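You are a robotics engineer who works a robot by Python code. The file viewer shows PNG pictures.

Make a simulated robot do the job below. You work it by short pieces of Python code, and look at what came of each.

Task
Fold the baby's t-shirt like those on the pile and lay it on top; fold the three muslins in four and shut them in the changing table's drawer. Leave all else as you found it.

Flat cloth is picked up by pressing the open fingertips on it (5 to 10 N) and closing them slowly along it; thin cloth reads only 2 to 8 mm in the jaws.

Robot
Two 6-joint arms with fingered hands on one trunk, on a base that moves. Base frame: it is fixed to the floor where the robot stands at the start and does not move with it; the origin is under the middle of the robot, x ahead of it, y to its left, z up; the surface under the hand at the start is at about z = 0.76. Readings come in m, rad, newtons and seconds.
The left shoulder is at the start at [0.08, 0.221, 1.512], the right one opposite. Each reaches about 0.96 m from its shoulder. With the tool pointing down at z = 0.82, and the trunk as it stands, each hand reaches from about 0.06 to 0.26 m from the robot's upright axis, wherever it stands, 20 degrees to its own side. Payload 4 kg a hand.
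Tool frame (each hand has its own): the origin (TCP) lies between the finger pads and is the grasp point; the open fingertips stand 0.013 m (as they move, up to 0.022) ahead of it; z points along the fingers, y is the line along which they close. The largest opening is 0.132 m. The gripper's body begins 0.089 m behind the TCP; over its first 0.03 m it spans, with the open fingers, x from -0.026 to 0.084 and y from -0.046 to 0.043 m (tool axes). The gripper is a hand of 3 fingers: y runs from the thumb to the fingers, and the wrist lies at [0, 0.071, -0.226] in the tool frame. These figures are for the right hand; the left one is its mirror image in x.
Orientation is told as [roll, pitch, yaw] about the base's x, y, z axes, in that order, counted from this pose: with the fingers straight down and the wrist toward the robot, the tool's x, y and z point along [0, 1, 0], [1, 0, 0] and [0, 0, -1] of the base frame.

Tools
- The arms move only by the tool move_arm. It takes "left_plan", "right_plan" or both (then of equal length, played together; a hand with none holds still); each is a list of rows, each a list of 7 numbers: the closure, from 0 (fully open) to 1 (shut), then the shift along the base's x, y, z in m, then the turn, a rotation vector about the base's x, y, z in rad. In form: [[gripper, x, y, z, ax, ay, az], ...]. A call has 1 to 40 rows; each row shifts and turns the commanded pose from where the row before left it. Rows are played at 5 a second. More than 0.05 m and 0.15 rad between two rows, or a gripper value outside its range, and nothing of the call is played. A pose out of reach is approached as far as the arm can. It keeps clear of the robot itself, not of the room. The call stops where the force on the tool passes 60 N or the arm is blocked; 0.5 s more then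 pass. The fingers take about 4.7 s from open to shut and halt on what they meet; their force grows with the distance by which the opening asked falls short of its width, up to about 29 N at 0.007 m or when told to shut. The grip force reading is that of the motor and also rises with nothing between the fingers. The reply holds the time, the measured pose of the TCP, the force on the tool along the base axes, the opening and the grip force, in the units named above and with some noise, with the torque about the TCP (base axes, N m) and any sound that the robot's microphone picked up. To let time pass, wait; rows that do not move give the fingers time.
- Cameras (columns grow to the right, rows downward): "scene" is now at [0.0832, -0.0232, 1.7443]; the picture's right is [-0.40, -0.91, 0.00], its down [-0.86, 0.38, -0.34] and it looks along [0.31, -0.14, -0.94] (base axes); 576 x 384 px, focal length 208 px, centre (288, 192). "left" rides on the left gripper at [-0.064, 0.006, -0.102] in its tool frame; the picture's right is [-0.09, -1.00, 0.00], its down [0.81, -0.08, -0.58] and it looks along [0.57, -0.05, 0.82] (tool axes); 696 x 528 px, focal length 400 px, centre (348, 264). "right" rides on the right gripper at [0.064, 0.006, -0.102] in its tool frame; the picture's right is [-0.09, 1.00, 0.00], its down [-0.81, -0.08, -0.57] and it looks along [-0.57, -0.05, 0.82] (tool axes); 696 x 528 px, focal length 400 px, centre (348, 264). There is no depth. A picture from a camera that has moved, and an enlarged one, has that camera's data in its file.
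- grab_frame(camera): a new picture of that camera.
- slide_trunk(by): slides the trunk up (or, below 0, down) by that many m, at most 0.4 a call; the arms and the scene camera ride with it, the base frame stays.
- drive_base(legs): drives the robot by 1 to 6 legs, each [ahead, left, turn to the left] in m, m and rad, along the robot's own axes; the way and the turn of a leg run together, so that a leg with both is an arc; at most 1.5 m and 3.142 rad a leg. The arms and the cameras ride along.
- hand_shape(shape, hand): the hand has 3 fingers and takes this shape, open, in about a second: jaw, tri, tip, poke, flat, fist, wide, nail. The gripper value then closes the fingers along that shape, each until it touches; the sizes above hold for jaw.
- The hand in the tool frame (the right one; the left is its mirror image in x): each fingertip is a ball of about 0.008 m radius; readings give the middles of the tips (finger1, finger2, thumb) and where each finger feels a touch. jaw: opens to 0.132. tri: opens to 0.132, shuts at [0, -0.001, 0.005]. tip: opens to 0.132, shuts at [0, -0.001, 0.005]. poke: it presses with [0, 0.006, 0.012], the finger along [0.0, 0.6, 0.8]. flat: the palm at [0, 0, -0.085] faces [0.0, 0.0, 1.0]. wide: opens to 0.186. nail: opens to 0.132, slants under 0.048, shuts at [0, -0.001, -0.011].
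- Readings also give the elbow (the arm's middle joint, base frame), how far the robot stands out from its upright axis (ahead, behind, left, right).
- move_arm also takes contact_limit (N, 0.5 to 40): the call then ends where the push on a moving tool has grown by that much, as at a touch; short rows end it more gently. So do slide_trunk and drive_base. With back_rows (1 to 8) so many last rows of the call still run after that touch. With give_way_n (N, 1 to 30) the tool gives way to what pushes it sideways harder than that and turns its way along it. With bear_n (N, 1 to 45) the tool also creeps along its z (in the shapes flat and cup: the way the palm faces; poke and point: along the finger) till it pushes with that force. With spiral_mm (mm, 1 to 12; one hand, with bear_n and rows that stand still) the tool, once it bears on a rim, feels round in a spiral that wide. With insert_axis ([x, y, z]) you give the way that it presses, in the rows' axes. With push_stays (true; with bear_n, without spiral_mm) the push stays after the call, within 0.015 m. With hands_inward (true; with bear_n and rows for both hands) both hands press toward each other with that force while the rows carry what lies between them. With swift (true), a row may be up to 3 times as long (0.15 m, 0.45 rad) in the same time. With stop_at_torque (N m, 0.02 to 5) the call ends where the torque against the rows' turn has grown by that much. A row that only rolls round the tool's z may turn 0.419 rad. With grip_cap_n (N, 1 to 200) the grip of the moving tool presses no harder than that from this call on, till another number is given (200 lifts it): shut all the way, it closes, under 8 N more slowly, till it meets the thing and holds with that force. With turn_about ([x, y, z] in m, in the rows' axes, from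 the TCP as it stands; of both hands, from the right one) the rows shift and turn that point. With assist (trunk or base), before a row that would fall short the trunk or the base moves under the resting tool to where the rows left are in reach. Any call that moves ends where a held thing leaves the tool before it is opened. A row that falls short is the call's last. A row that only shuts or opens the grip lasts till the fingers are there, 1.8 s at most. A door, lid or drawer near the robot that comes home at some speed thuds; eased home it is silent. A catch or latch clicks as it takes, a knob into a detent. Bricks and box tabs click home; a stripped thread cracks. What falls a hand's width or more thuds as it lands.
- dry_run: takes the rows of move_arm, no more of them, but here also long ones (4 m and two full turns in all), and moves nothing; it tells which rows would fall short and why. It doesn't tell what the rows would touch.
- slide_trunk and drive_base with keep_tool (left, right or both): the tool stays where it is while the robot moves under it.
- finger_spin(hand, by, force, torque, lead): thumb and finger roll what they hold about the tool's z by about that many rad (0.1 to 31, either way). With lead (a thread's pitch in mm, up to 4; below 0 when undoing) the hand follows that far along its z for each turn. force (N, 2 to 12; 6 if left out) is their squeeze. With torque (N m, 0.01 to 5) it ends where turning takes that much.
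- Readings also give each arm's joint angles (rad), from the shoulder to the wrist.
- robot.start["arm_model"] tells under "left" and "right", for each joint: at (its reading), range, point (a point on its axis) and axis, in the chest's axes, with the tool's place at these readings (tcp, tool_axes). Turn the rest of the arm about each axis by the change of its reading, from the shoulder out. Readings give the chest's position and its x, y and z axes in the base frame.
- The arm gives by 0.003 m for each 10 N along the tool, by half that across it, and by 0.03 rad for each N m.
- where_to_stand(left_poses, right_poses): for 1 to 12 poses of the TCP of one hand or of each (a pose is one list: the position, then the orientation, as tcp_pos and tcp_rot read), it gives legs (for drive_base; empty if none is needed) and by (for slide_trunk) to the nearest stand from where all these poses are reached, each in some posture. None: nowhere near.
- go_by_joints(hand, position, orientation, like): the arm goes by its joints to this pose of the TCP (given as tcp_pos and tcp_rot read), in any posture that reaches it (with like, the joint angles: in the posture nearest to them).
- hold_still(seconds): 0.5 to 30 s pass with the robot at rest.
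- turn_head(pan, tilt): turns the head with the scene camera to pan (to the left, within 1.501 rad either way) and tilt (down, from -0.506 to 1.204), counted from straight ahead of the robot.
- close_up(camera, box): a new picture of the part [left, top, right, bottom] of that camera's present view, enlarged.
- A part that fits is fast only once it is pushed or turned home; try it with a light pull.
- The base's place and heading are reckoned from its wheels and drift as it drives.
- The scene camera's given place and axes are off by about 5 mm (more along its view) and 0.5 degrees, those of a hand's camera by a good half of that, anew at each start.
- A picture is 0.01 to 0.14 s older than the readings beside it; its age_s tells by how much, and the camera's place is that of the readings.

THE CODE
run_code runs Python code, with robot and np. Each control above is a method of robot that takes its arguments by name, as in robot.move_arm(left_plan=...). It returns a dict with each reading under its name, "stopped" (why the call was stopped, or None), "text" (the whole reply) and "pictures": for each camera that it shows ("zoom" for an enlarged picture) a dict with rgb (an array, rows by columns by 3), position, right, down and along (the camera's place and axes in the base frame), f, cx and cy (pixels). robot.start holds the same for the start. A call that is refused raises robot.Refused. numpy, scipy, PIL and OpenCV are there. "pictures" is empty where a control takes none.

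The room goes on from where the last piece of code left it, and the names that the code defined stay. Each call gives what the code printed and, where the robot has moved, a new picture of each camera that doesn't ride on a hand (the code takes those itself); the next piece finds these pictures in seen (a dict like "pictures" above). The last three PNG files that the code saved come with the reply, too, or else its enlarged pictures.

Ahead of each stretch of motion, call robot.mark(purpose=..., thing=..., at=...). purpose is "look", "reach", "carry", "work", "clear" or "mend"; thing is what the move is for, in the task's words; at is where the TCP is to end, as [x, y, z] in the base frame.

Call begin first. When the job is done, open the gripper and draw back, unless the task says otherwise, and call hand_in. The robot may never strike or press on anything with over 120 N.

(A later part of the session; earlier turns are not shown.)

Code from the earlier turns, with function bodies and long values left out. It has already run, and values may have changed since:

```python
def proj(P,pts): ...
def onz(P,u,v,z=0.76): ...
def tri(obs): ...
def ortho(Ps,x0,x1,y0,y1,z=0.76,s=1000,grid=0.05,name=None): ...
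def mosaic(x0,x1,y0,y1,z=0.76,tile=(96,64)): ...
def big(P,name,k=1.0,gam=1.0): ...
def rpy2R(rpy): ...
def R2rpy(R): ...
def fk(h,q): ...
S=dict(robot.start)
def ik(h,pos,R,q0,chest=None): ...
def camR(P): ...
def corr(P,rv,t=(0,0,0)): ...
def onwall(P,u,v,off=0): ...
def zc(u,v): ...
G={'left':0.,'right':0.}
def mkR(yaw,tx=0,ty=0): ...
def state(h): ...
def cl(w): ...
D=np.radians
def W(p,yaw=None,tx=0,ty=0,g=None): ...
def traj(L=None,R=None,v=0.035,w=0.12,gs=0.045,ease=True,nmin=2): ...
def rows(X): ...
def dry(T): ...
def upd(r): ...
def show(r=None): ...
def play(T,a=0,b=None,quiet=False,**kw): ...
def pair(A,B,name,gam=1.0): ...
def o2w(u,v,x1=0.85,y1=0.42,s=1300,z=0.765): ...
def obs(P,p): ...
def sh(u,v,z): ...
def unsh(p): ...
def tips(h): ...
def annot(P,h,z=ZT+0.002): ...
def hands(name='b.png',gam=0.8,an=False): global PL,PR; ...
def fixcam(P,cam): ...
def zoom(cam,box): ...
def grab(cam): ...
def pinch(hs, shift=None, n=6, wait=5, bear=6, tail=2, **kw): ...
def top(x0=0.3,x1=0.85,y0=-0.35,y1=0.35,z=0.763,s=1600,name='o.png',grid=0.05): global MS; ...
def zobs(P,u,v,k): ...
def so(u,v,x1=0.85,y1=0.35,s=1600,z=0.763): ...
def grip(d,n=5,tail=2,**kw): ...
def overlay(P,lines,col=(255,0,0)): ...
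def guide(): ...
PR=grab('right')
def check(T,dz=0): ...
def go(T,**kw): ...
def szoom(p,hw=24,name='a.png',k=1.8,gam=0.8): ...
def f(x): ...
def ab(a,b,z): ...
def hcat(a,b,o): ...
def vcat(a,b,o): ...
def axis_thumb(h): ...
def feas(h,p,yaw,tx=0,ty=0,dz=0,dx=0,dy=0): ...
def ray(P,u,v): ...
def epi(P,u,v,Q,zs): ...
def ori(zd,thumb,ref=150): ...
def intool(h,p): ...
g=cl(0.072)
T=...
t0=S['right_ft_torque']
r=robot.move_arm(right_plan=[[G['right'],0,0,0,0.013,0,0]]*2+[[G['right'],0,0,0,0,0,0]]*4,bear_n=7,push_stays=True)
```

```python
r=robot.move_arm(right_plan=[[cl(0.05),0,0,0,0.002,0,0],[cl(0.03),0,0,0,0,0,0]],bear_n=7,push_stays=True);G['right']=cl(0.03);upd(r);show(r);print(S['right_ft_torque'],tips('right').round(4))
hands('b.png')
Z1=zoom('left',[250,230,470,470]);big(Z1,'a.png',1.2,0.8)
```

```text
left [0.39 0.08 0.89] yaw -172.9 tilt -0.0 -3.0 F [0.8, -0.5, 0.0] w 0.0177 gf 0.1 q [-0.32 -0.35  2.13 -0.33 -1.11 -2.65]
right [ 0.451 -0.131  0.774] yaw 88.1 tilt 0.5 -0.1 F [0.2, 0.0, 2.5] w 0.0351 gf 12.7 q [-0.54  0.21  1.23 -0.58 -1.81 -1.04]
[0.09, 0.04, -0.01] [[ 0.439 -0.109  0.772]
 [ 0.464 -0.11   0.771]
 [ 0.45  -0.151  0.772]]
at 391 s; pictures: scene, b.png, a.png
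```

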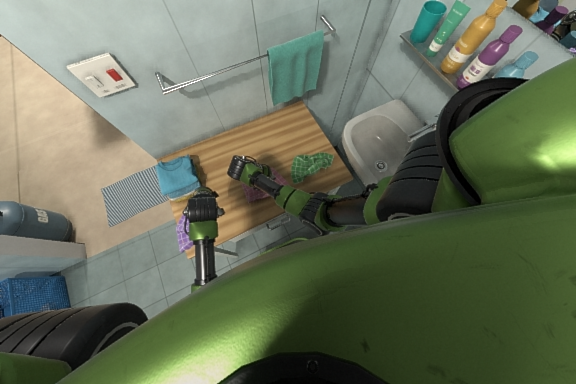

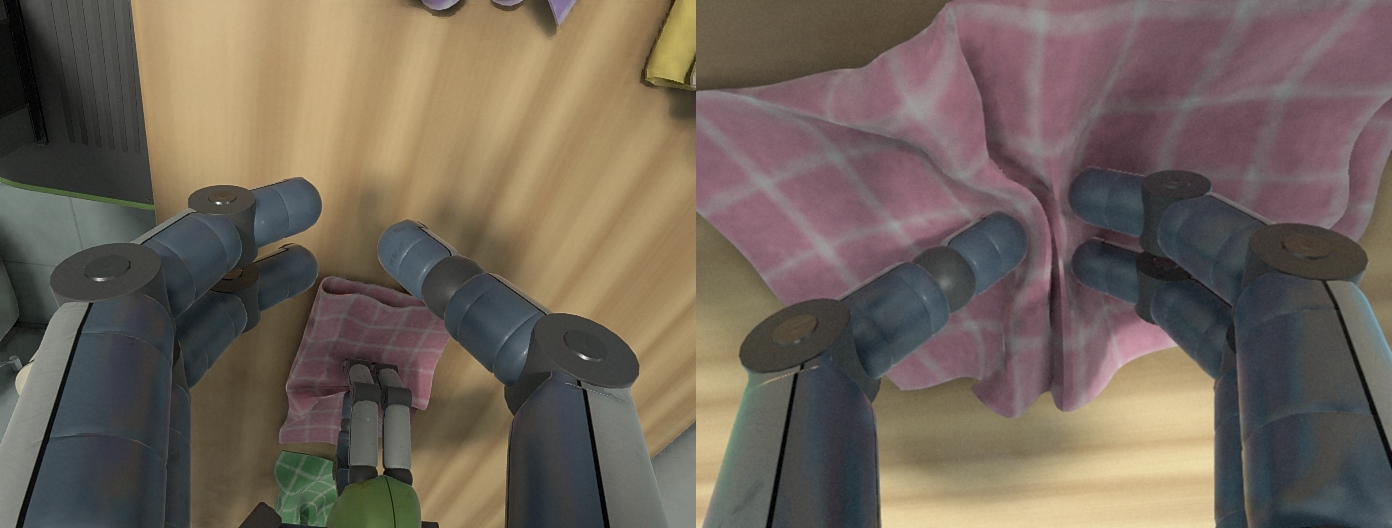

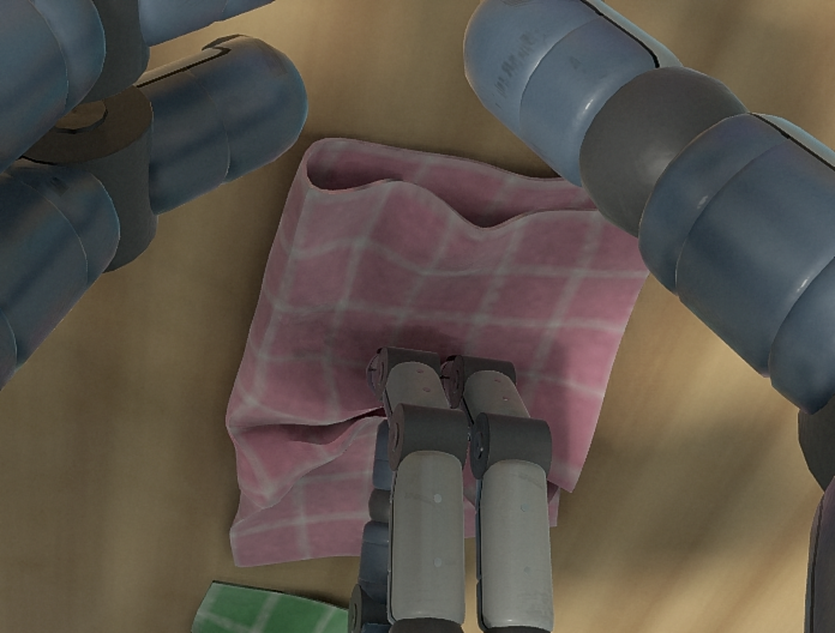

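```python
robot.mark(purpose='mend',thing='pink muslin, draw the double ridge flat',at=[0.451,-0.132,0.775])
r=robot.move_arm(right_plan=[[cl(0.042),0,0,0,0,0,0],[cl(0.06),0,0,0,0,0,0],[cl(0.078),0,0,0,0,0,0]],bear_n=5);G['right']=cl(0.078);upd(r);show(r);print(S['right_ft_torque'],tips('right').round(4))
hands('b.png')
Z1=zoom('left',[250,230,470,470]);big(Z1,'a.png',1.2,0.8)
```

```text
left [0.39 0.08 0.89] yaw -172.9 tilt -0.0 -3.1 F [1.1, -0.6, 0.2] w 0.0177 gf 0.0 q [-0.32 -0.35  2.13 -0.33 -1.11 -2.65]
right [ 0.452 -0.133  0.775] yaw 88.1 tilt 0.5 -0.2 F [-0.3, -0.5, 6.0] w 0.0525 gf 2.1 q [-0.54  0.21  1.24 -0.59 -1.81 -1.04]
[-0.04, -0.08, 0.01] [[ 0.44  -0.099  0.77 ]
 [ 0.464 -0.1    0.77 ]
 [ 0.451 -0.168  0.772]]
at 394 s; pictures: scene, b.png, a.png
```

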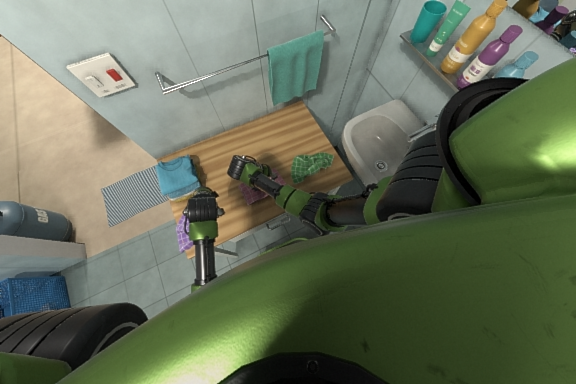

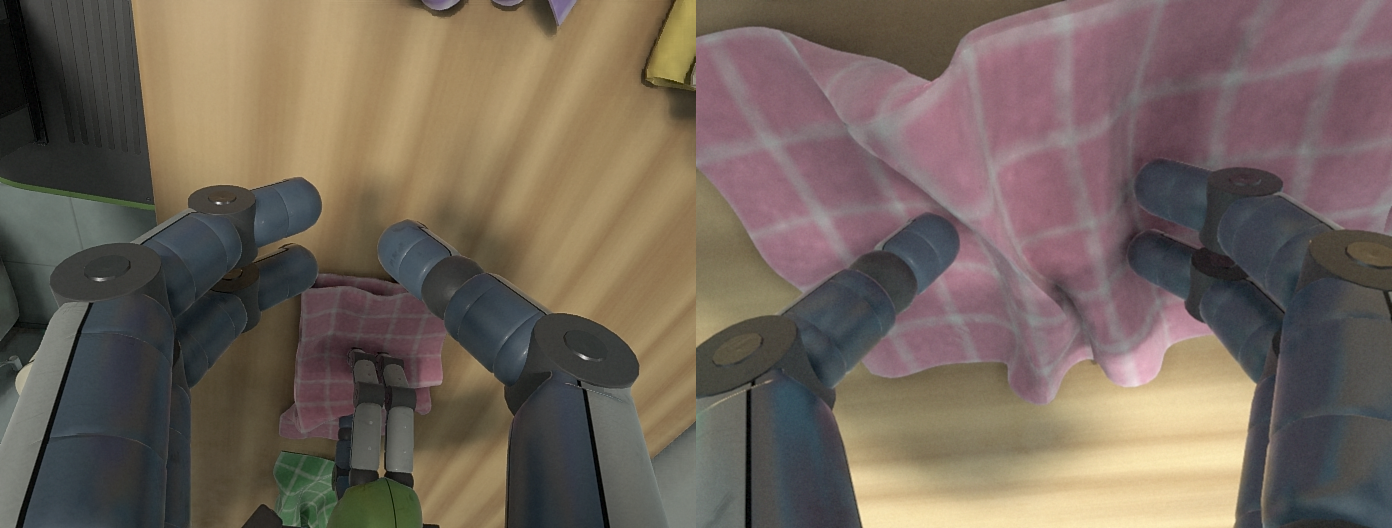

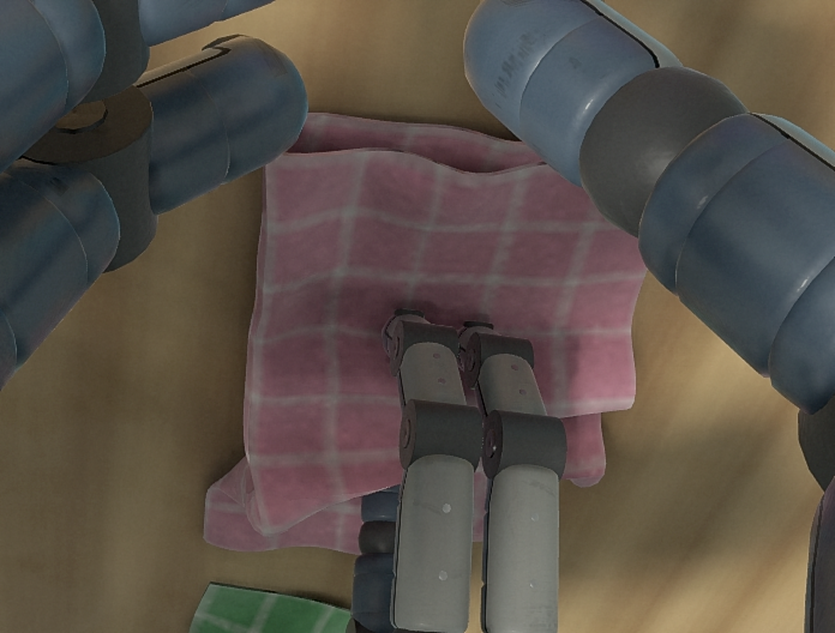

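```python
print(r['text'][-400:])
r=robot.move_arm(right_plan=[[cl(0.085),0,0,0,0,0,0]]*6,bear_n=4);G['right']=cl(0.085);upd(r);show(r);print(S['right_ft_torque'],tips('right').round(4))
hands('b.png')
Z1=zoom('left',[250,230,470,470]);big(Z1,'a.png',1.2,0.8)
```

```text
81, -1.038]
right_elbow: [0.165, -0.233, 1.082]
right joints allow a turn about the tool's z of: [0.524, -1.92]
trunk travel left (down, up): [-0.694, 0.146]
robot x, y, heading: [-0.0097, -0.0695, -0.005]
stands out: [0.52, 0.29, 0.31, 0.32]
chest position: [-0.0116, -0.0691, 1.4418]
chest axes: [[1.0, -0.006, -0.0003], [0.006, 1.0, -0.0002], [0.0003, 0.0002, 1.0]]
head pan, tilt: [-0.415, 1.223]
left [0.39 0.08 0.89] yaw -172.9 tilt 0.1 -3.0 F [1.0, -0.5, 0.2] w 0.0177 gf 0.2 q [-0.32 -0.35  2.13 -0.33 -1.11 -2.65]
right [ 0.451 -0.132  0.775] yaw 88.1 tilt 0.6 -0.1 F [-0.3, -0.4, 3.7] w 0.0565 gf 1.7 q [-0.54  0.2   1.24 -0.59 -1.81 -1.04]
[0.04, -0.1, 0.0] [[ 0.44  -0.095  0.77 ]
 [ 0.464 -0.095  0.771]
 [ 0.45  -0.168  0.771]]
at 396 s; pictures: scene, b.png, a.png
```

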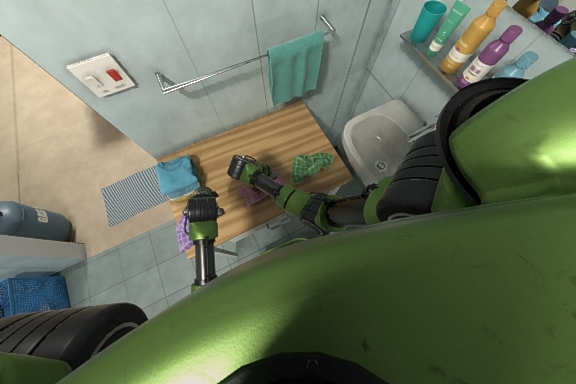

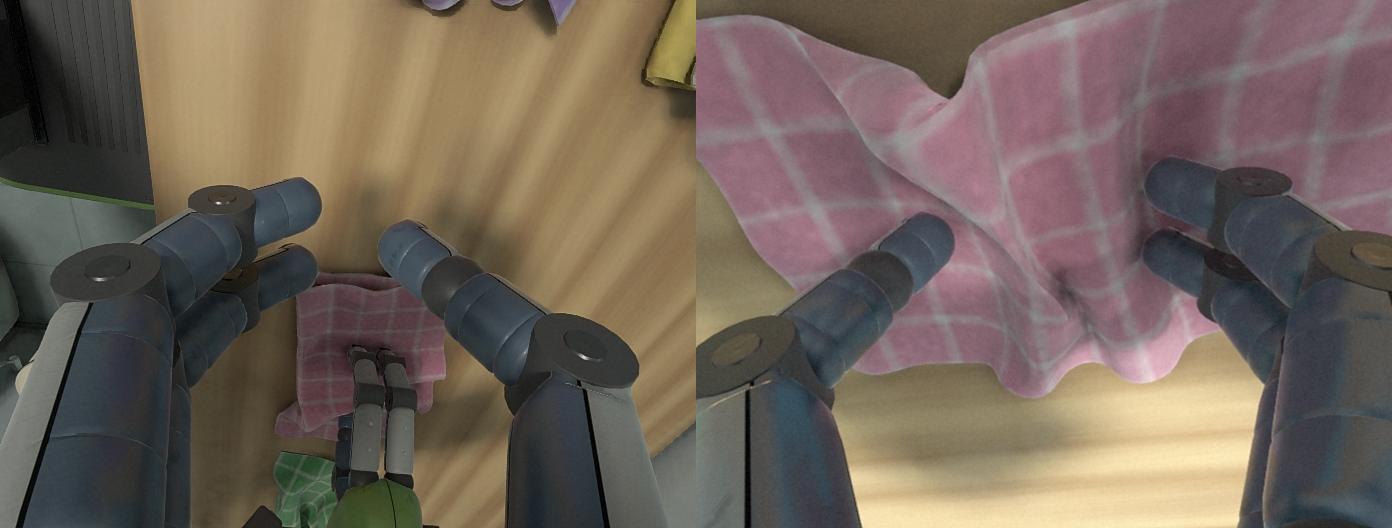

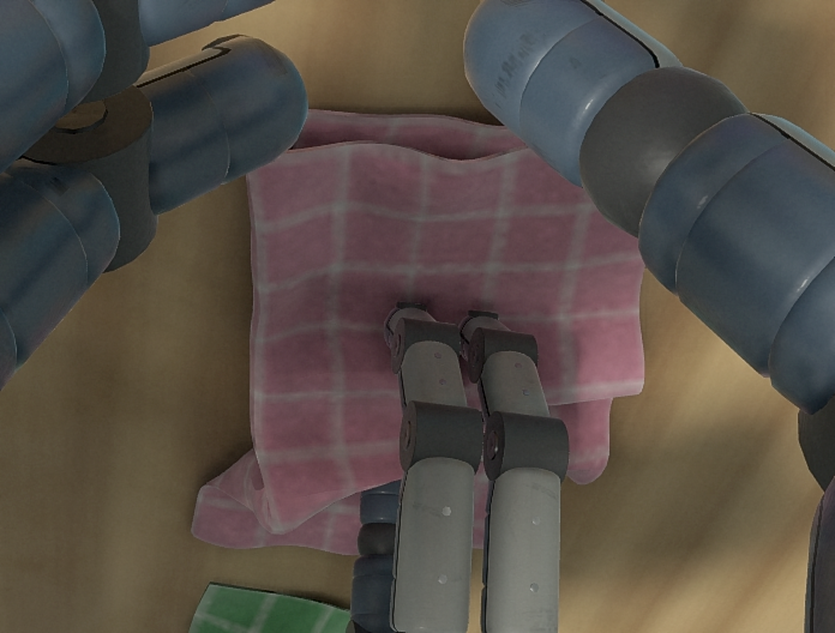

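```python
robot.mark(purpose='mend',thing='pink muslin, right end',at=[0.45,-0.21,0.82])
G['right']=cl(0.057)
T=traj(R=[W((0.451,-0.132,0.785),88,g=cl(0.057)),W((0.451,-0.14,0.81),95),W((0.448,-0.205,0.83),150,g=cl(0.05))],v=0.02,w=0.12)
r=go(T)
hands('b.png')
top(0.3,0.65,-0.32,0.06,0.77,2400,'o.png')
```

```text
right rows 12 err 0.000@8 qmin [-0.54 -0.1   1.24 -0.7  -1.86 -2.18] qmax [-0.36  0.21  1.76 -0.56 -1.22 -1.04] dq 0.13 wrist x 0.39..0.45
left [0.39 0.08 0.89] yaw -172.9 tilt 0.1 -3.0 F [0.9, -0.5, 0.5] w 0.0177 gf 0.0 q [-0.32 -0.35  2.13 -0.33 -1.11 -2.65]
right [ 0.448 -0.205  0.828] yaw 149.9 tilt -0.1 0.1 F [-0.3, 0.3, 0.3] w 0.051 gf 0.0 q [-0.37 -0.11  1.76 -0.56 -1.22 -2.17]
at 399 s; pictures: scene, b.png, o.png
```

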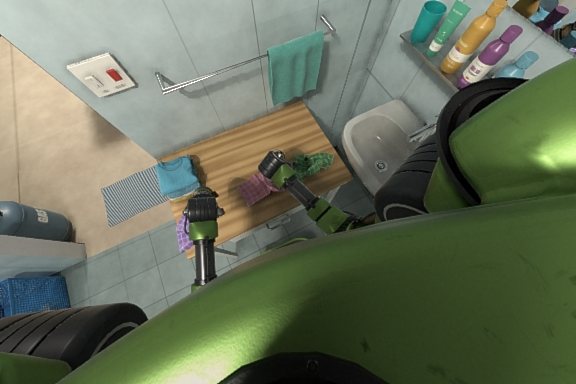

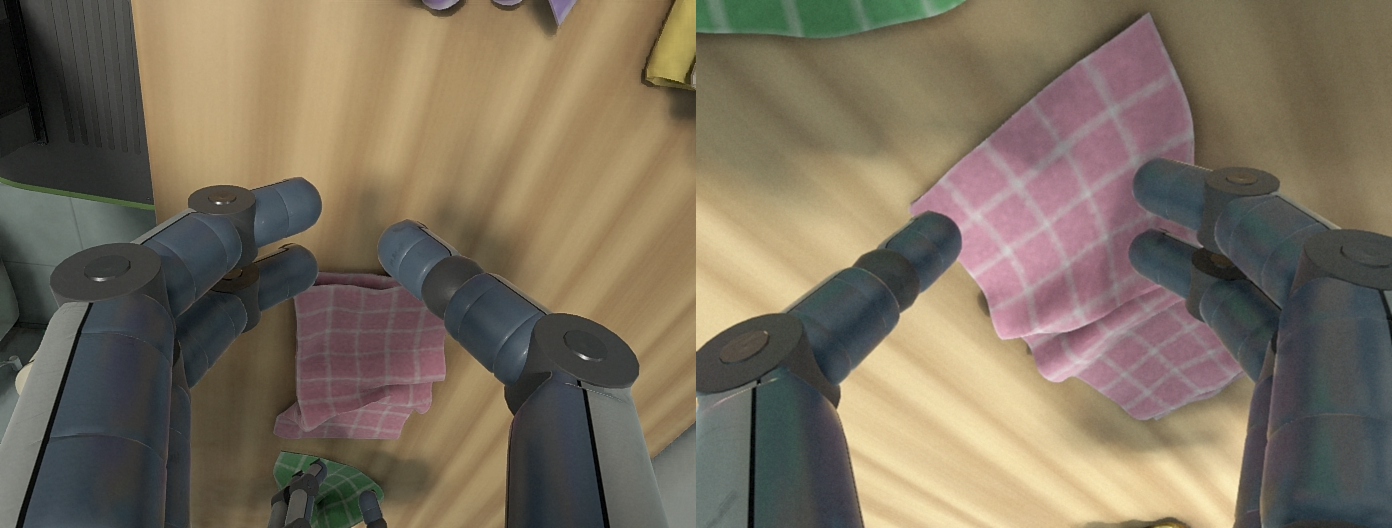

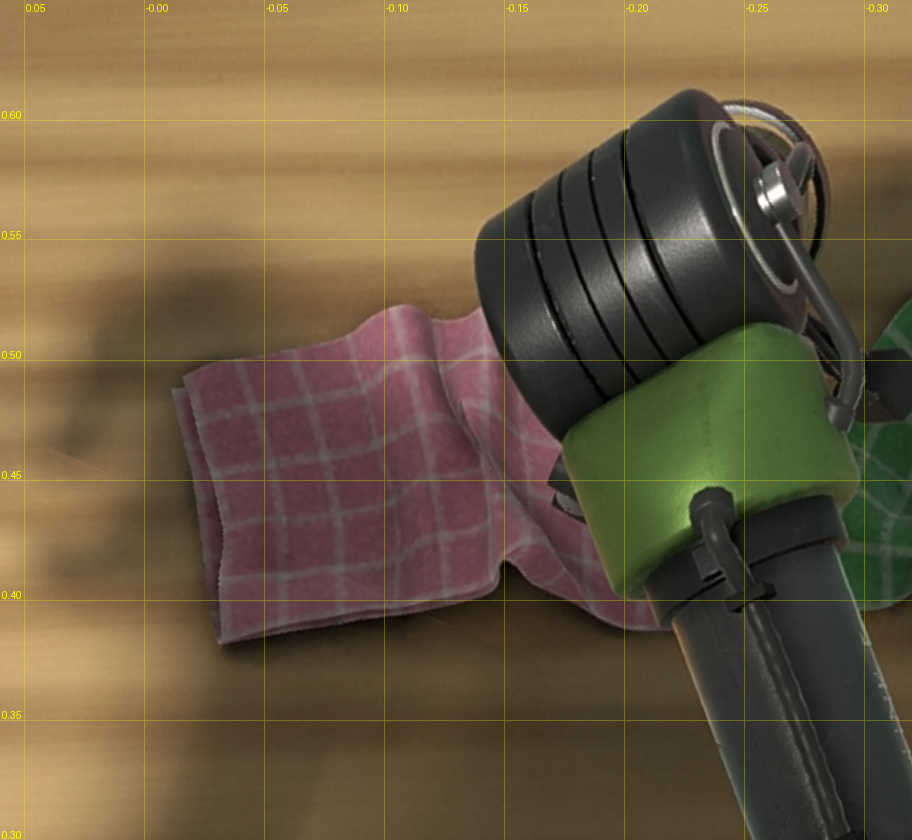

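```python
c1=onz(PR,1147-696,13,0.768);c2=onz(PR,910-696,205,0.766);print(c1.round(3),c2.round(3))
e_=(c2-c1)[:2];e_/=np.linalg.norm(e_);ang=np.degrees(np.arctan2(e_[1],e_[0]));mid=(c1+c2)[:2]/2+0.04*np.array([-e_[1],e_[0]]);print(ang,mid)
robot.mark(purpose='mend',thing='pink muslin, draw the strip straight',at=[float(mid[0]),float(mid[1]),0.776])
g=cl(0.055)
T=traj(L=[W((0.43,-0.03,0.83),-171,ty=0,g=g),W((0.443,-0.052,0.782),-170,ty=0.5,g=g)],R=[W((*mid,0.805),172+ang*0.5,ty=0.3,g=g),W((*mid,0.782),min(179,180+ang),ty=0.5,g=g)],v=0.025)
dry(T);r=go(T)
pl=lambda h:[[G[h],0,0,0,0,0,0]]*5
r=robot.move_arm(left_plan=pl('left'),right_plan=pl('right'),bear_n=4.5,push_stays=True);upd(r);show(r);print(S['left_ft_torque'],S['right_ft_torque'])
hands('b.png')
```

```text
[ 0.387 -0.229  0.768] [ 0.509 -0.225  0.766]
2.0634731290509327 [ 0.446 -0.187]
every row is in reach
left fingertips at the last pose, as now bent (base frame): [[0.424, -0.044, 0.777], [0.428, -0.067, 0.777], [0.461, -0.049, 0.778]]
right fingertips at the last pose, as now bent (base frame): [[0.412, -0.199, 0.777], [0.413, -0.175, 0.777], [0.48, -0.188, 0.777]]
left rows 11 err 0.000@9 qmin [-0.61 -0.34  1.51 -0.55 -1.18 -2.65] qmax [-0.32 -0.    2.13 -0.33 -1.05 -2.19] dq 0.09 wrist x 0.31..0.38
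right rows 11 err 0.000@10 qmin [-0.37 -0.13  1.64 -0.56 -1.22 -2.69] qmax [-0.33 -0.1   1.76 -0.28 -0.87 -2.18] dq 0.06 wrist x 0.38..0.39
left [ 0.443 -0.053  0.782] yaw -169.7 tilt 0.0 0.6 F [0.7, 0.0, 0.1] w 0.0542 gf 0.0 q [-0.61 -0.01  1.52 -0.55 -1.06 -2.18]
right [ 0.446 -0.187  0.781] yaw 179.0 tilt 0.1 0.6 F [0.0, -0.2, 0.5] w 0.0548 gf 0.1 q [-0.33 -0.13  1.65 -0.28 -0.88 -2.69]
left [ 0.443 -0.053  0.776] yaw -169.7 tilt 0.0 0.4 F [0.5, 0.1, 4.3] w 0.0545 gf 0.1 q [-0.61 -0.    1.5  -0.56 -1.04 -2.17]
right [ 0.446 -0.187  0.775] yaw 179.0 tilt 0.1 0.6 F [-0.3, -0.1, 3.4] w 0.0551 gf 0.1 q [-0.33 -0.13  1.62 -0.28 -0.86 -2.68]
[-0.03, 0.07, -0.01] [-0.04, 0.03, -0.02]
at 403 s; pictures: scene, b.png
```

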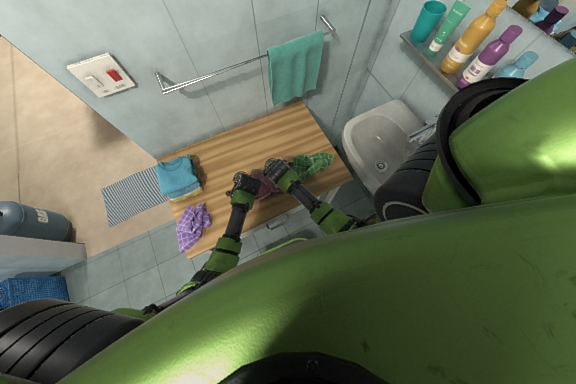

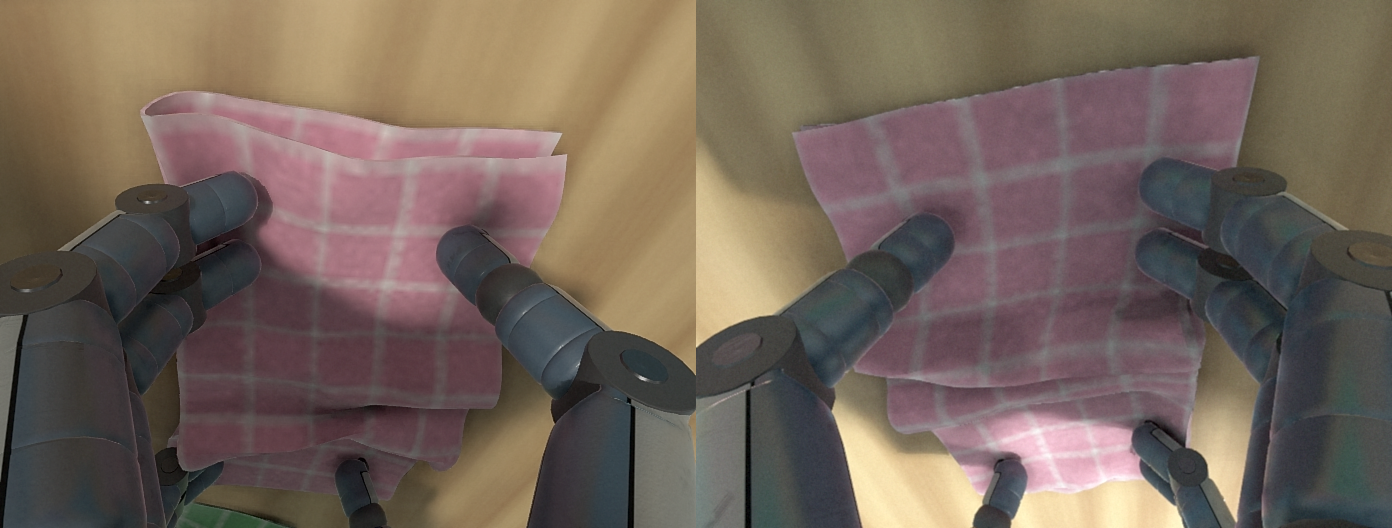

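```python
n=6
r=robot.move_arm(left_plan=[[G['left'],0.005/n,0.033/n,0,0,0,D(-9)/n]]*n,right_plan=[[G['right'],0,-0.006/n,0,0,0,0]]*n,bear_n=4.5,push_stays=True);upd(r);show(r)
hands('b.png')
top(0.3,0.65,-0.32,0.06,0.77,2400,'o.png')
```

```text
left [ 0.448 -0.02   0.776] yaw -178.9 tilt -0.0 0.4 F [0.2, -1.8, 5.4] w 0.0548 gf 0.0 q [-0.5  -0.06  1.56 -0.41 -0.92 -2.46]
right [ 0.447 -0.193  0.775] yaw 179.0 tilt 0.2 0.6 F [-0.4, 1.5, 5.4] w 0.0548 gf 0.1 q [-0.31 -0.13  1.63 -0.27 -0.85 -2.71]
at 405 s; pictures: scene, b.png, o.png
```

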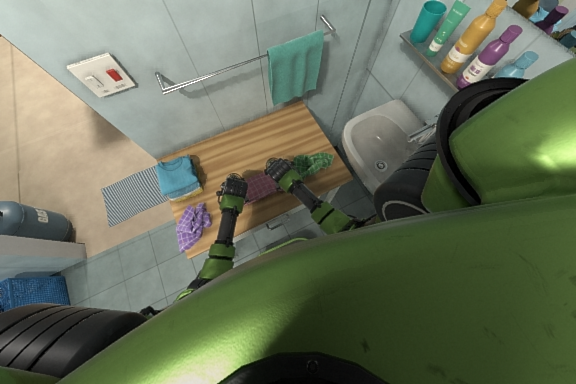

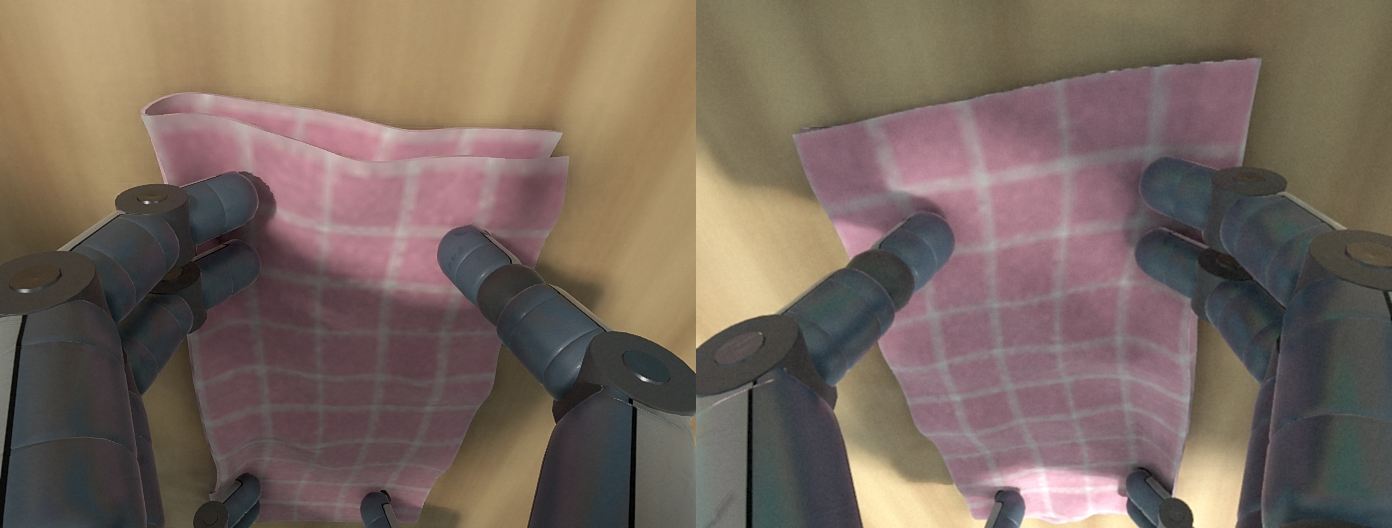

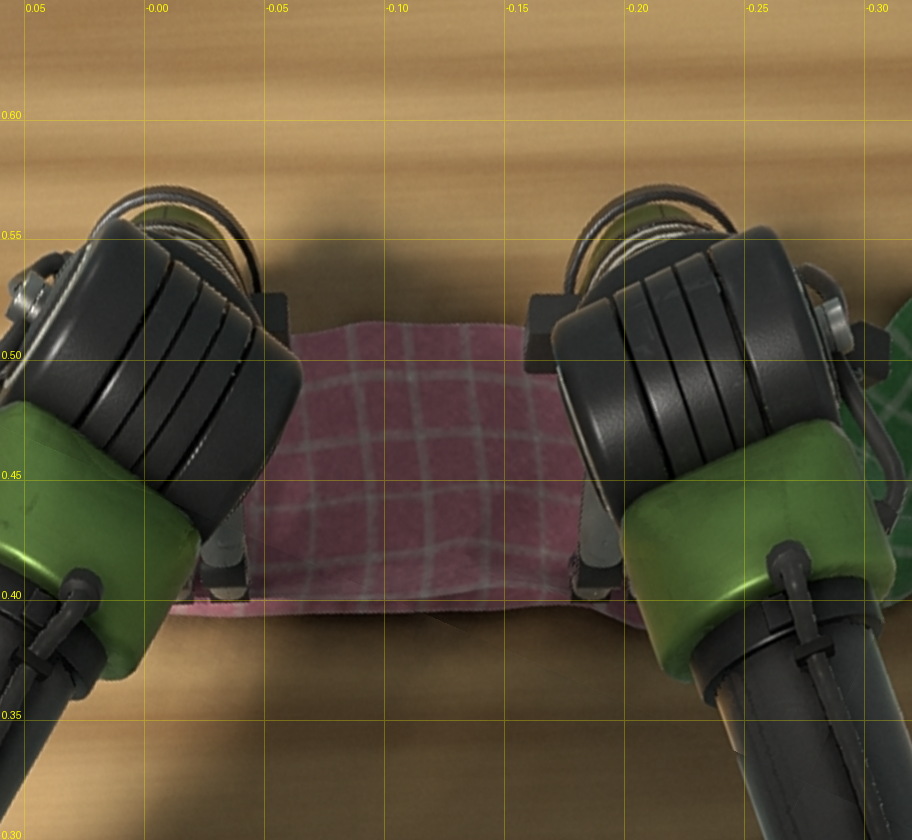

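```python
robot.mark(purpose='reach',thing='pink muslin, middle of the strip',at=[0.452,-0.111,0.776])
g=cl(0.10)
T=traj(L=[W((0.448,-0.021,0.80),-178),W((0.45,-0.07,0.815),-135,g=cl(0.08)),W((0.452,-0.108,0.80),-95,tx=-0.3,g=g),W((0.452,-0.111,0.782),-91,tx=-0.3,g=g)],
       R=[W((0.447,-0.196,0.80),178),W((0.41,-0.27,0.87),168),W((0.37,-0.33,0.89),160),W((0.36,-0.34,0.89),158)],v=0.03,w=0.12)
dry(T);r=go(T)
r=robot.move_arm(left_plan=[[G['left'],0,0,0,0,0,0]]*5,bear_n=5,push_stays=True);upd(r);show(r);print(S['left_ft_torque'],tips('left').round(3))
hands('b.png')
```

```text
every row is in reach
left fingertips at the last pose, as now bent (base frame): [[0.438, -0.145, 0.775], [0.462, -0.146, 0.775], [0.452, -0.074, 0.776]]
right fingertips at the last pose, as now bent (base frame): [[0.322, -0.338, 0.883], [0.332, -0.316, 0.883], [0.394, -0.354, 0.884]]
left rows 16 err 0.000@13 qmin [-0.71 -0.06  0.99 -0.7  -1.85 -2.47] qmax [-0.5   0.39  1.63 -0.41 -0.92 -0.89] dq 0.15 wrist x 0.38..0.45
right rows 16 err 0.000@0 qmin [-0.31 -0.4   1.62 -0.27 -1.12 -2.83] qmax [ 0.09 -0.13  2.18 -0.2  -0.85 -2.71] dq 0.06 wrist x 0.30..0.38
left [ 0.451 -0.11   0.78 ] yaw -91.0 tilt -0.2 -0.1 F [0.8, 0.4, 0.4] w 0.1001 gf 0.0 q [-0.71  0.38  1.   -0.53 -1.83 -0.89]
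right [ 0.36  -0.34   0.888] yaw 157.9 tilt 0.3 0.1 F [0.2, 0.2, -0.1] w 0.0545 gf 0.0 q [ 0.1  -0.41  2.18 -0.2  -1.11 -2.83]
left [ 0.451 -0.111  0.774] yaw -91.1 tilt -0.4 -0.2 F [0.2, 0.3, 6.4] w 0.0992 gf 0.0 q [-0.71  0.39  0.98 -0.53 -1.81 -0.88]
right [ 0.359 -0.34   0.888] yaw 157.9 tilt 0.3 0.1 F [-0.1, 0.1, 0.0] w 0.0545 gf 0.1 q [ 0.1  -0.41  2.18 -0.2  -1.11 -2.83]
[0.04, 0.11, 0.03] [[ 0.438 -0.168  0.77 ]
 [ 0.463 -0.169  0.77 ]
 [ 0.453 -0.052  0.77 ]]
at 411 s; pictures: scene, b.png
```

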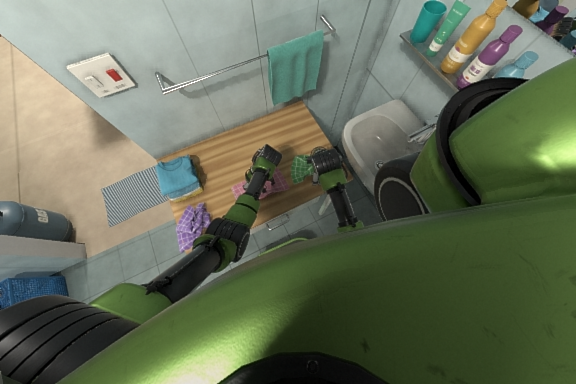

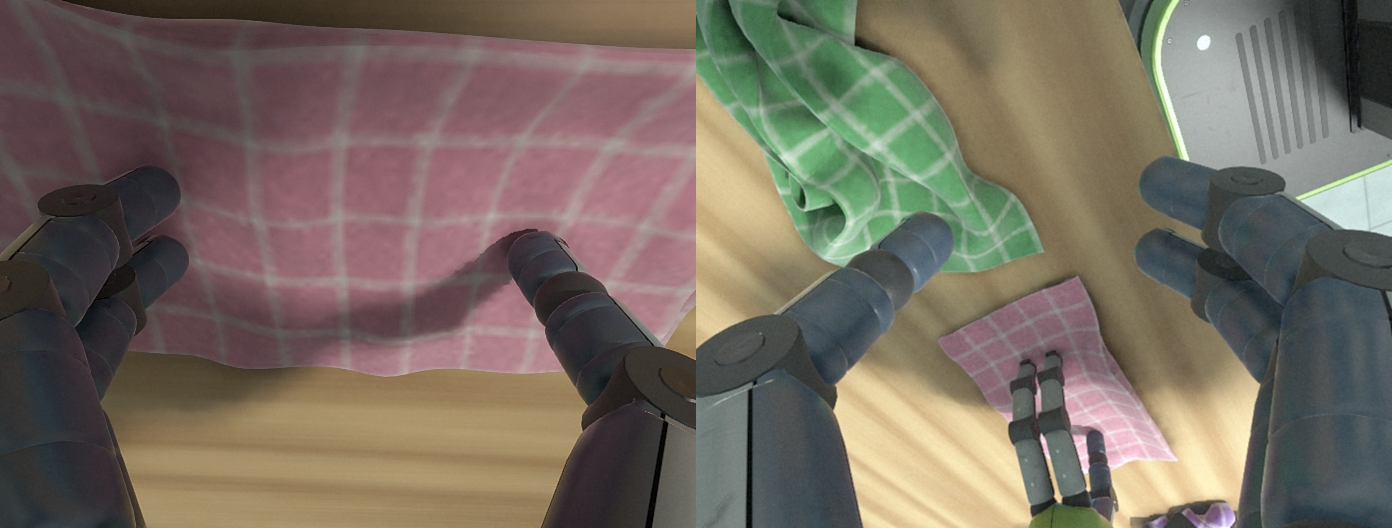

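```python
robot.mark(purpose='work',thing='pink muslin, turn and slide to the table edge',at=[0.372,0.0,0.774])
z=state('left')[2]
T=traj(L=[W((0.445,-0.065,z),-130,tx=-0.25,ty=0.1),W((0.42,-0.015,z),-168,tx=-0.1,ty=0.3),W((0.371,0.0,z),-177,ty=0.3)],v=0.016,w=0.09)
r=go(T,bear_n=4.5)
hands('b.png')
top(0.2,0.6,-0.2,0.2,0.768,2200,'o.png')
```

```text
left rows 21 err 0.000@14 qmin [-0.71 -0.25  0.96 -0.7  -1.81 -2.33] qmax [-0.55  0.39  1.73 -0.49 -0.95 -0.88] dq 0.09 wrist x 0.30..0.45
left [ 0.372 -0.001  0.775] yaw -176.7 tilt -0.1 0.3 F [2.0, -0.5, 4.7] w 0.0719 gf 0.8 q [-0.58 -0.26  1.74 -0.49 -0.96 -2.32]
right [ 0.359 -0.34   0.889] yaw 157.9 tilt 0.3 0.1 F [0.1, 0.2, 0.0] w 0.0545 gf 0.1 q [ 0.1  -0.41  2.18 -0.2  -1.11 -2.83]
at 416 s; pictures: scene, b.png, o.png
```

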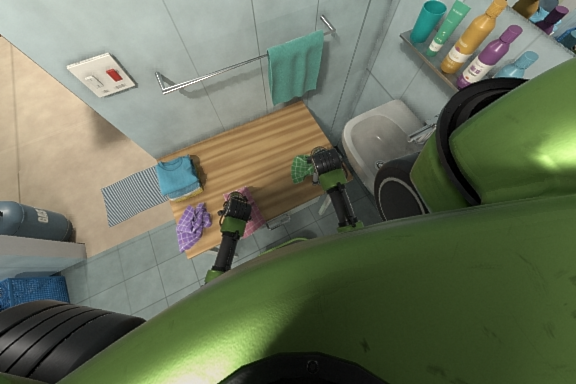

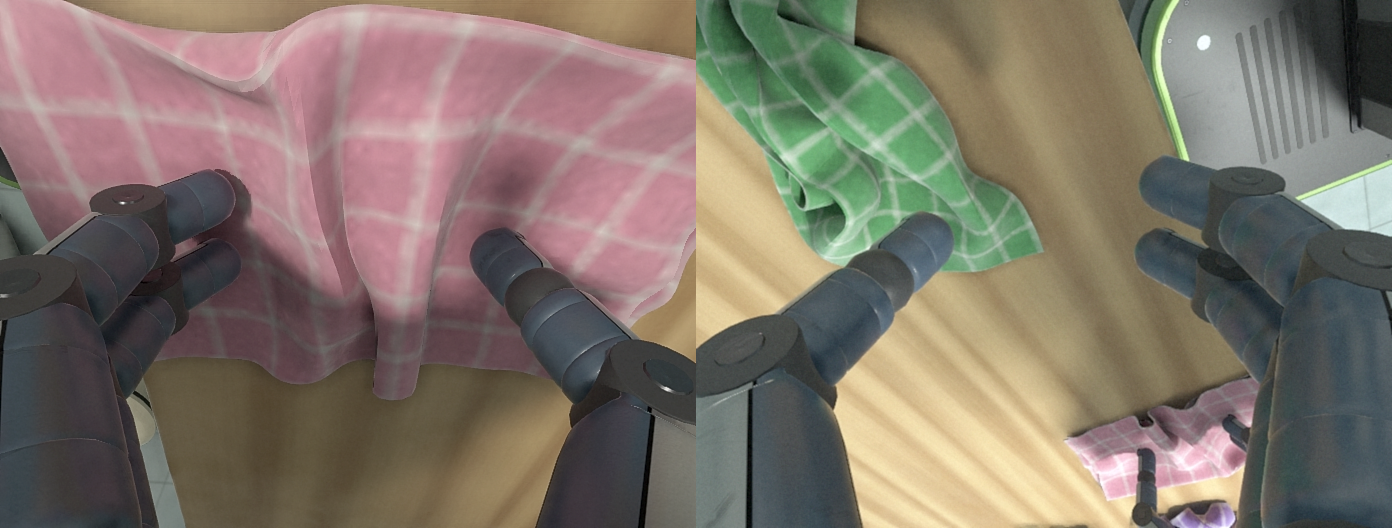

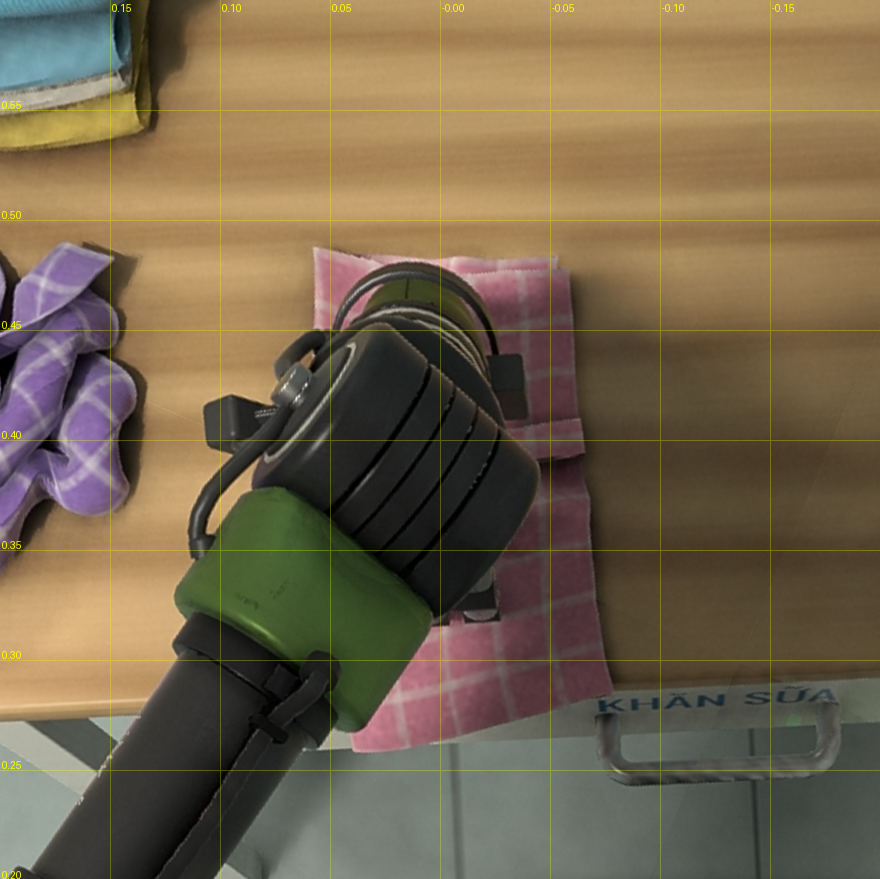

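```python
G['left']=cl(0.073);n=4
r=robot.move_arm(left_plan=[[G['left'],0,0,0.001,0,-0.03,0]]+[[G['left'],-0.019/n,0.004/n,0,0,-0.003,D(-7)/n]]*n,bear_n=3.5);upd(r);show(r)
robot.mark(purpose='clear',thing='pink muslin',at=[0.35,0.01,0.85])
T=traj(L=[W((0.353,0.004,0.80),-183,ty=-4),W((0.35,0.01,0.85),-180,ty=-12,g=cl(0.05))],v=0.025);r=go(T)
hands('b.png')
top(0.2,0.6,-0.2,0.2,0.768,2200,'o.png')
```

```text
left [0.352 0.003 0.777] yaw -183.8 tilt -0.0 -1.8 F [2.4, -0.5, 5.1] w 0.0737 gf 0.1 q [-0.6  -0.33  1.79 -0.47 -0.87 -2.4 ]
right [ 0.359 -0.34   0.889] yaw 157.9 tilt 0.3 0.1 F [0.0, 0.1, 0.0] w 0.0545 gf 0.0 q [ 0.1  -0.41  2.18 -0.2  -1.11 -2.83]
left rows 7 err 0.000@3 qmin [-0.7  -0.44  1.79 -0.68 -0.95 -2.41] qmax [-0.6  -0.33  2.03 -0.47 -0.87 -2.22] dq 0.05 wrist x 0.23..0.27
left [0.349 0.011 0.848] yaw -180.3 tilt -0.2 -12.4 F [0.6, -0.2, -0.5] w 0.051 gf 0.0 q [-0.7  -0.45  2.03 -0.69 -0.93 -2.21]
right [ 0.359 -0.34   0.889] yaw 157.9 tilt 0.3 0.1 F [0.1, 0.1, 0.1] w 0.0545 gf 0.0 q [ 0.1  -0.41  2.18 -0.2  -1.11 -2.83]
at 420 s; pictures: scene, b.png, o.png
```

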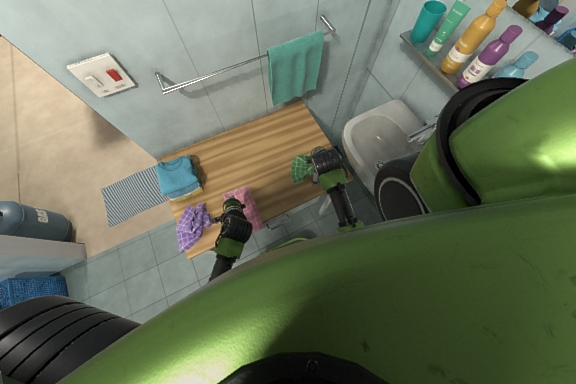

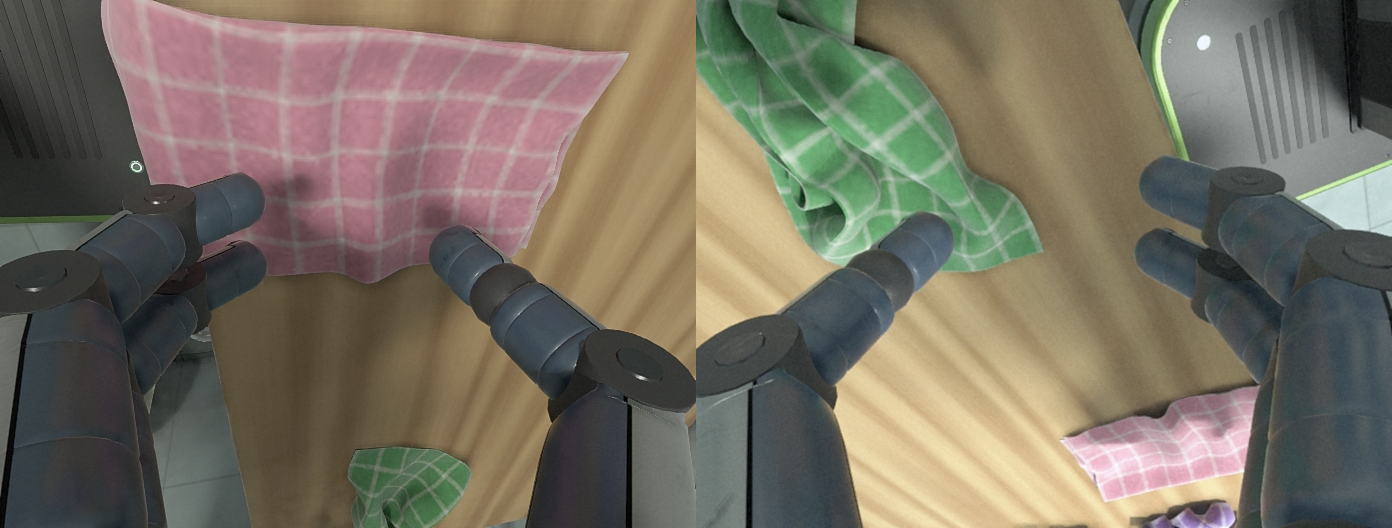

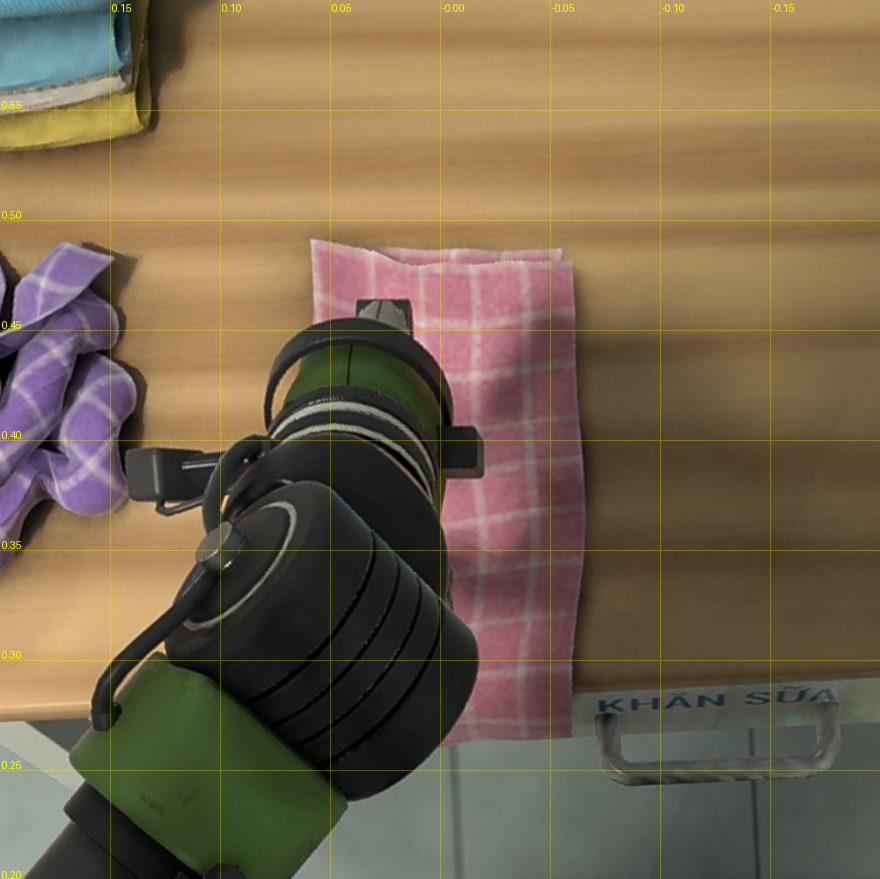

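```python
Pq=grab('right')
for dx in (-0.19,-0.25):
 for dz in (-0.1,-0.2,-0.3):
  for yaw,ty in ((183,-75),(3,-75)):
    print(dx,dz,yaw,'shut %.3f %s'%feas('right',(0.268,-0.125,0.681),yaw,ty=ty,dz=dz,dx=dx,dy=0.07),'open %.3f %s'%feas('right',(0.068,-0.135,0.681),yaw,ty=ty,dz=dz,dx=dx,dy=0.07))
print('left')
for dx in (-0.19,-0.25):
 for dz in (0,-0.1,-0.2):
    print(dx,dz,'grip %.3f %s'%feas('left',(0.272,0,0.757),-177,ty=-65,dz=dz,dx=dx,dy=0.07),'hang %.3f %s'%feas('left',(0.19,-0.18,0.90),-100,tx=-20,dz=dz,dx=dx,dy=0.07),'low %.3f %s'%feas('left',(0.19,-0.33,0.74),-87,tx=-10,dz=dz,dx=dx,dy=0.07))
Zs=szoom([0.275,-0.125,0.69],hw=18,name='c.png',k=1.6)
```

```text
-0.19 -0.1 183 shut 0.000 [-0.54 -0.09  0.75  0.45  1.42  2.79] open 0.000 [ 1.07 -0.57  0.91 -1.01  1.84 -2.88]
-0.19 -0.1 3 shut 0.000 [-0.48 -0.33  1.5  -0.48 -0.69  0.74] open 0.000 [ 1.49 -0.95  1.66  0.88 -0.83 -2.17]
-0.19 -0.2 183 shut 0.000 [-0.54 -0.35  1.39  0.51  1.07  2.6 ] open 0.000 [ 1.07 -0.87  1.49 -0.96  1.68 -2.64]
-0.19 -0.2 3 shut 0.000 [-0.48 -0.42  1.88 -0.37 -0.95  0.58] open 0.000 [-1.65 -0.75  2.03 -0.61 -1.41  1.76]
-0.19 -0.3 183 shut 0.000 [-0.54 -0.48  1.81  0.62  0.84  2.42] open 0.000 [ 1.07 -1.09  1.9  -0.95  1.57 -2.49]
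-0.19 -0.3 3 shut 0.000 [-0.48 -0.44  2.18 -0.32 -1.21  0.47] open 0.000 [-1.65 -0.83  2.36 -0.61 -1.61  1.62]
-0.25 -0.1 183 shut 0.000 [-0.41  0.08  0.55  0.33  1.42  2.87] open 0.000 [-1.38 -0.32  0.92  1.13  1.8   2.48]
-0.25 -0.1 3 shut 0.000 [-0.38 -0.19  1.39 -0.39 -0.67  0.59] open 0.000 [-1.04 -0.59  1.64 -0.72 -0.89  1.42]
-0.25 -0.2 183 shut 0.000 [-0.41 -0.23  1.3   0.39  1.    2.71] open 0.000 [-1.38 -0.57  1.5   1.09  1.65  2.18]
-0.25 -0.2 3 shut 0.000 [-0.38 -0.28  1.77 -0.3  -0.95  0.45] open 0.000 [-1.04 -0.71  2.02 -0.61 -1.08  1.24]
-0.25 -0.3 183 shut 0.000 [-0.41 -0.35  1.72  0.51  0.73  2.54] open 0.000 [-1.38 -0.72  1.91  1.08  1.53  1.96]
-0.25 -0.3 3 shut 0.000 [-0.38 -0.29  2.07 -0.26 -1.23  0.36] open 0.000 [-1.04 -0.78  2.34 -0.56 -1.29  1.09]
left
-0.19 0 grip 0.000 [-0.95  0.13  0.57 -2.19 -1.43 -0.52] hang 0.000 [-0.91  0.31  1.49 -0.32 -1.98 -0.91] low 0.075 [-1.07  0.83  0.21 -0.21 -1.4  -0.37]
-0.19 -0.1 grip 0.000 [-0.95 -0.15  1.29 -2.08 -1.19 -0.91] hang 0.058 [-0.89  0.3   1.67 -0.34 -2.01 -1.01] low 0.029 [-1.07  0.96  0.21 -0.21 -1.59 -0.4 ]
-0.19 -0.2 grip 0.000 [-0.95 -0.26  1.7  -1.95 -1.05 -1.21] hang 0.119 [-0.87  0.31  1.84 -0.36 -2.01 -1.09] low 0.000 [-1.07  0.95  0.49 -0.22 -1.92 -0.47]
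-0.25 0 grip 0.004 [-0.79  0.35  0.21 -2.34 -1.44 -0.36] hang 0.000 [-0.82  0.42  1.32 -0.33 -1.9  -0.98] low 0.096 [-0.99  0.85  0.21 -0.25 -1.37 -0.43]
-0.25 -0.1 grip 0.000 [-0.79 -0.05  1.19 -2.19 -1.07 -0.83] hang 0.039 [-0.8   0.44  1.5  -0.35 -2.01 -1.08] low 0.051 [-0.99  0.97  0.21 -0.24 -1.55 -0.47]
-0.25 -0.2 grip 0.000 [-0.79 -0.16  1.61 -2.   -0.91 -1.15] hang 0.099 [-0.79  0.48  1.63 -0.37 -2.01 -1.17] low 0.017 [-0.99  1.1   0.21 -0.25 -1.74 -0.51]
at 420 s; pictures: c.png
```

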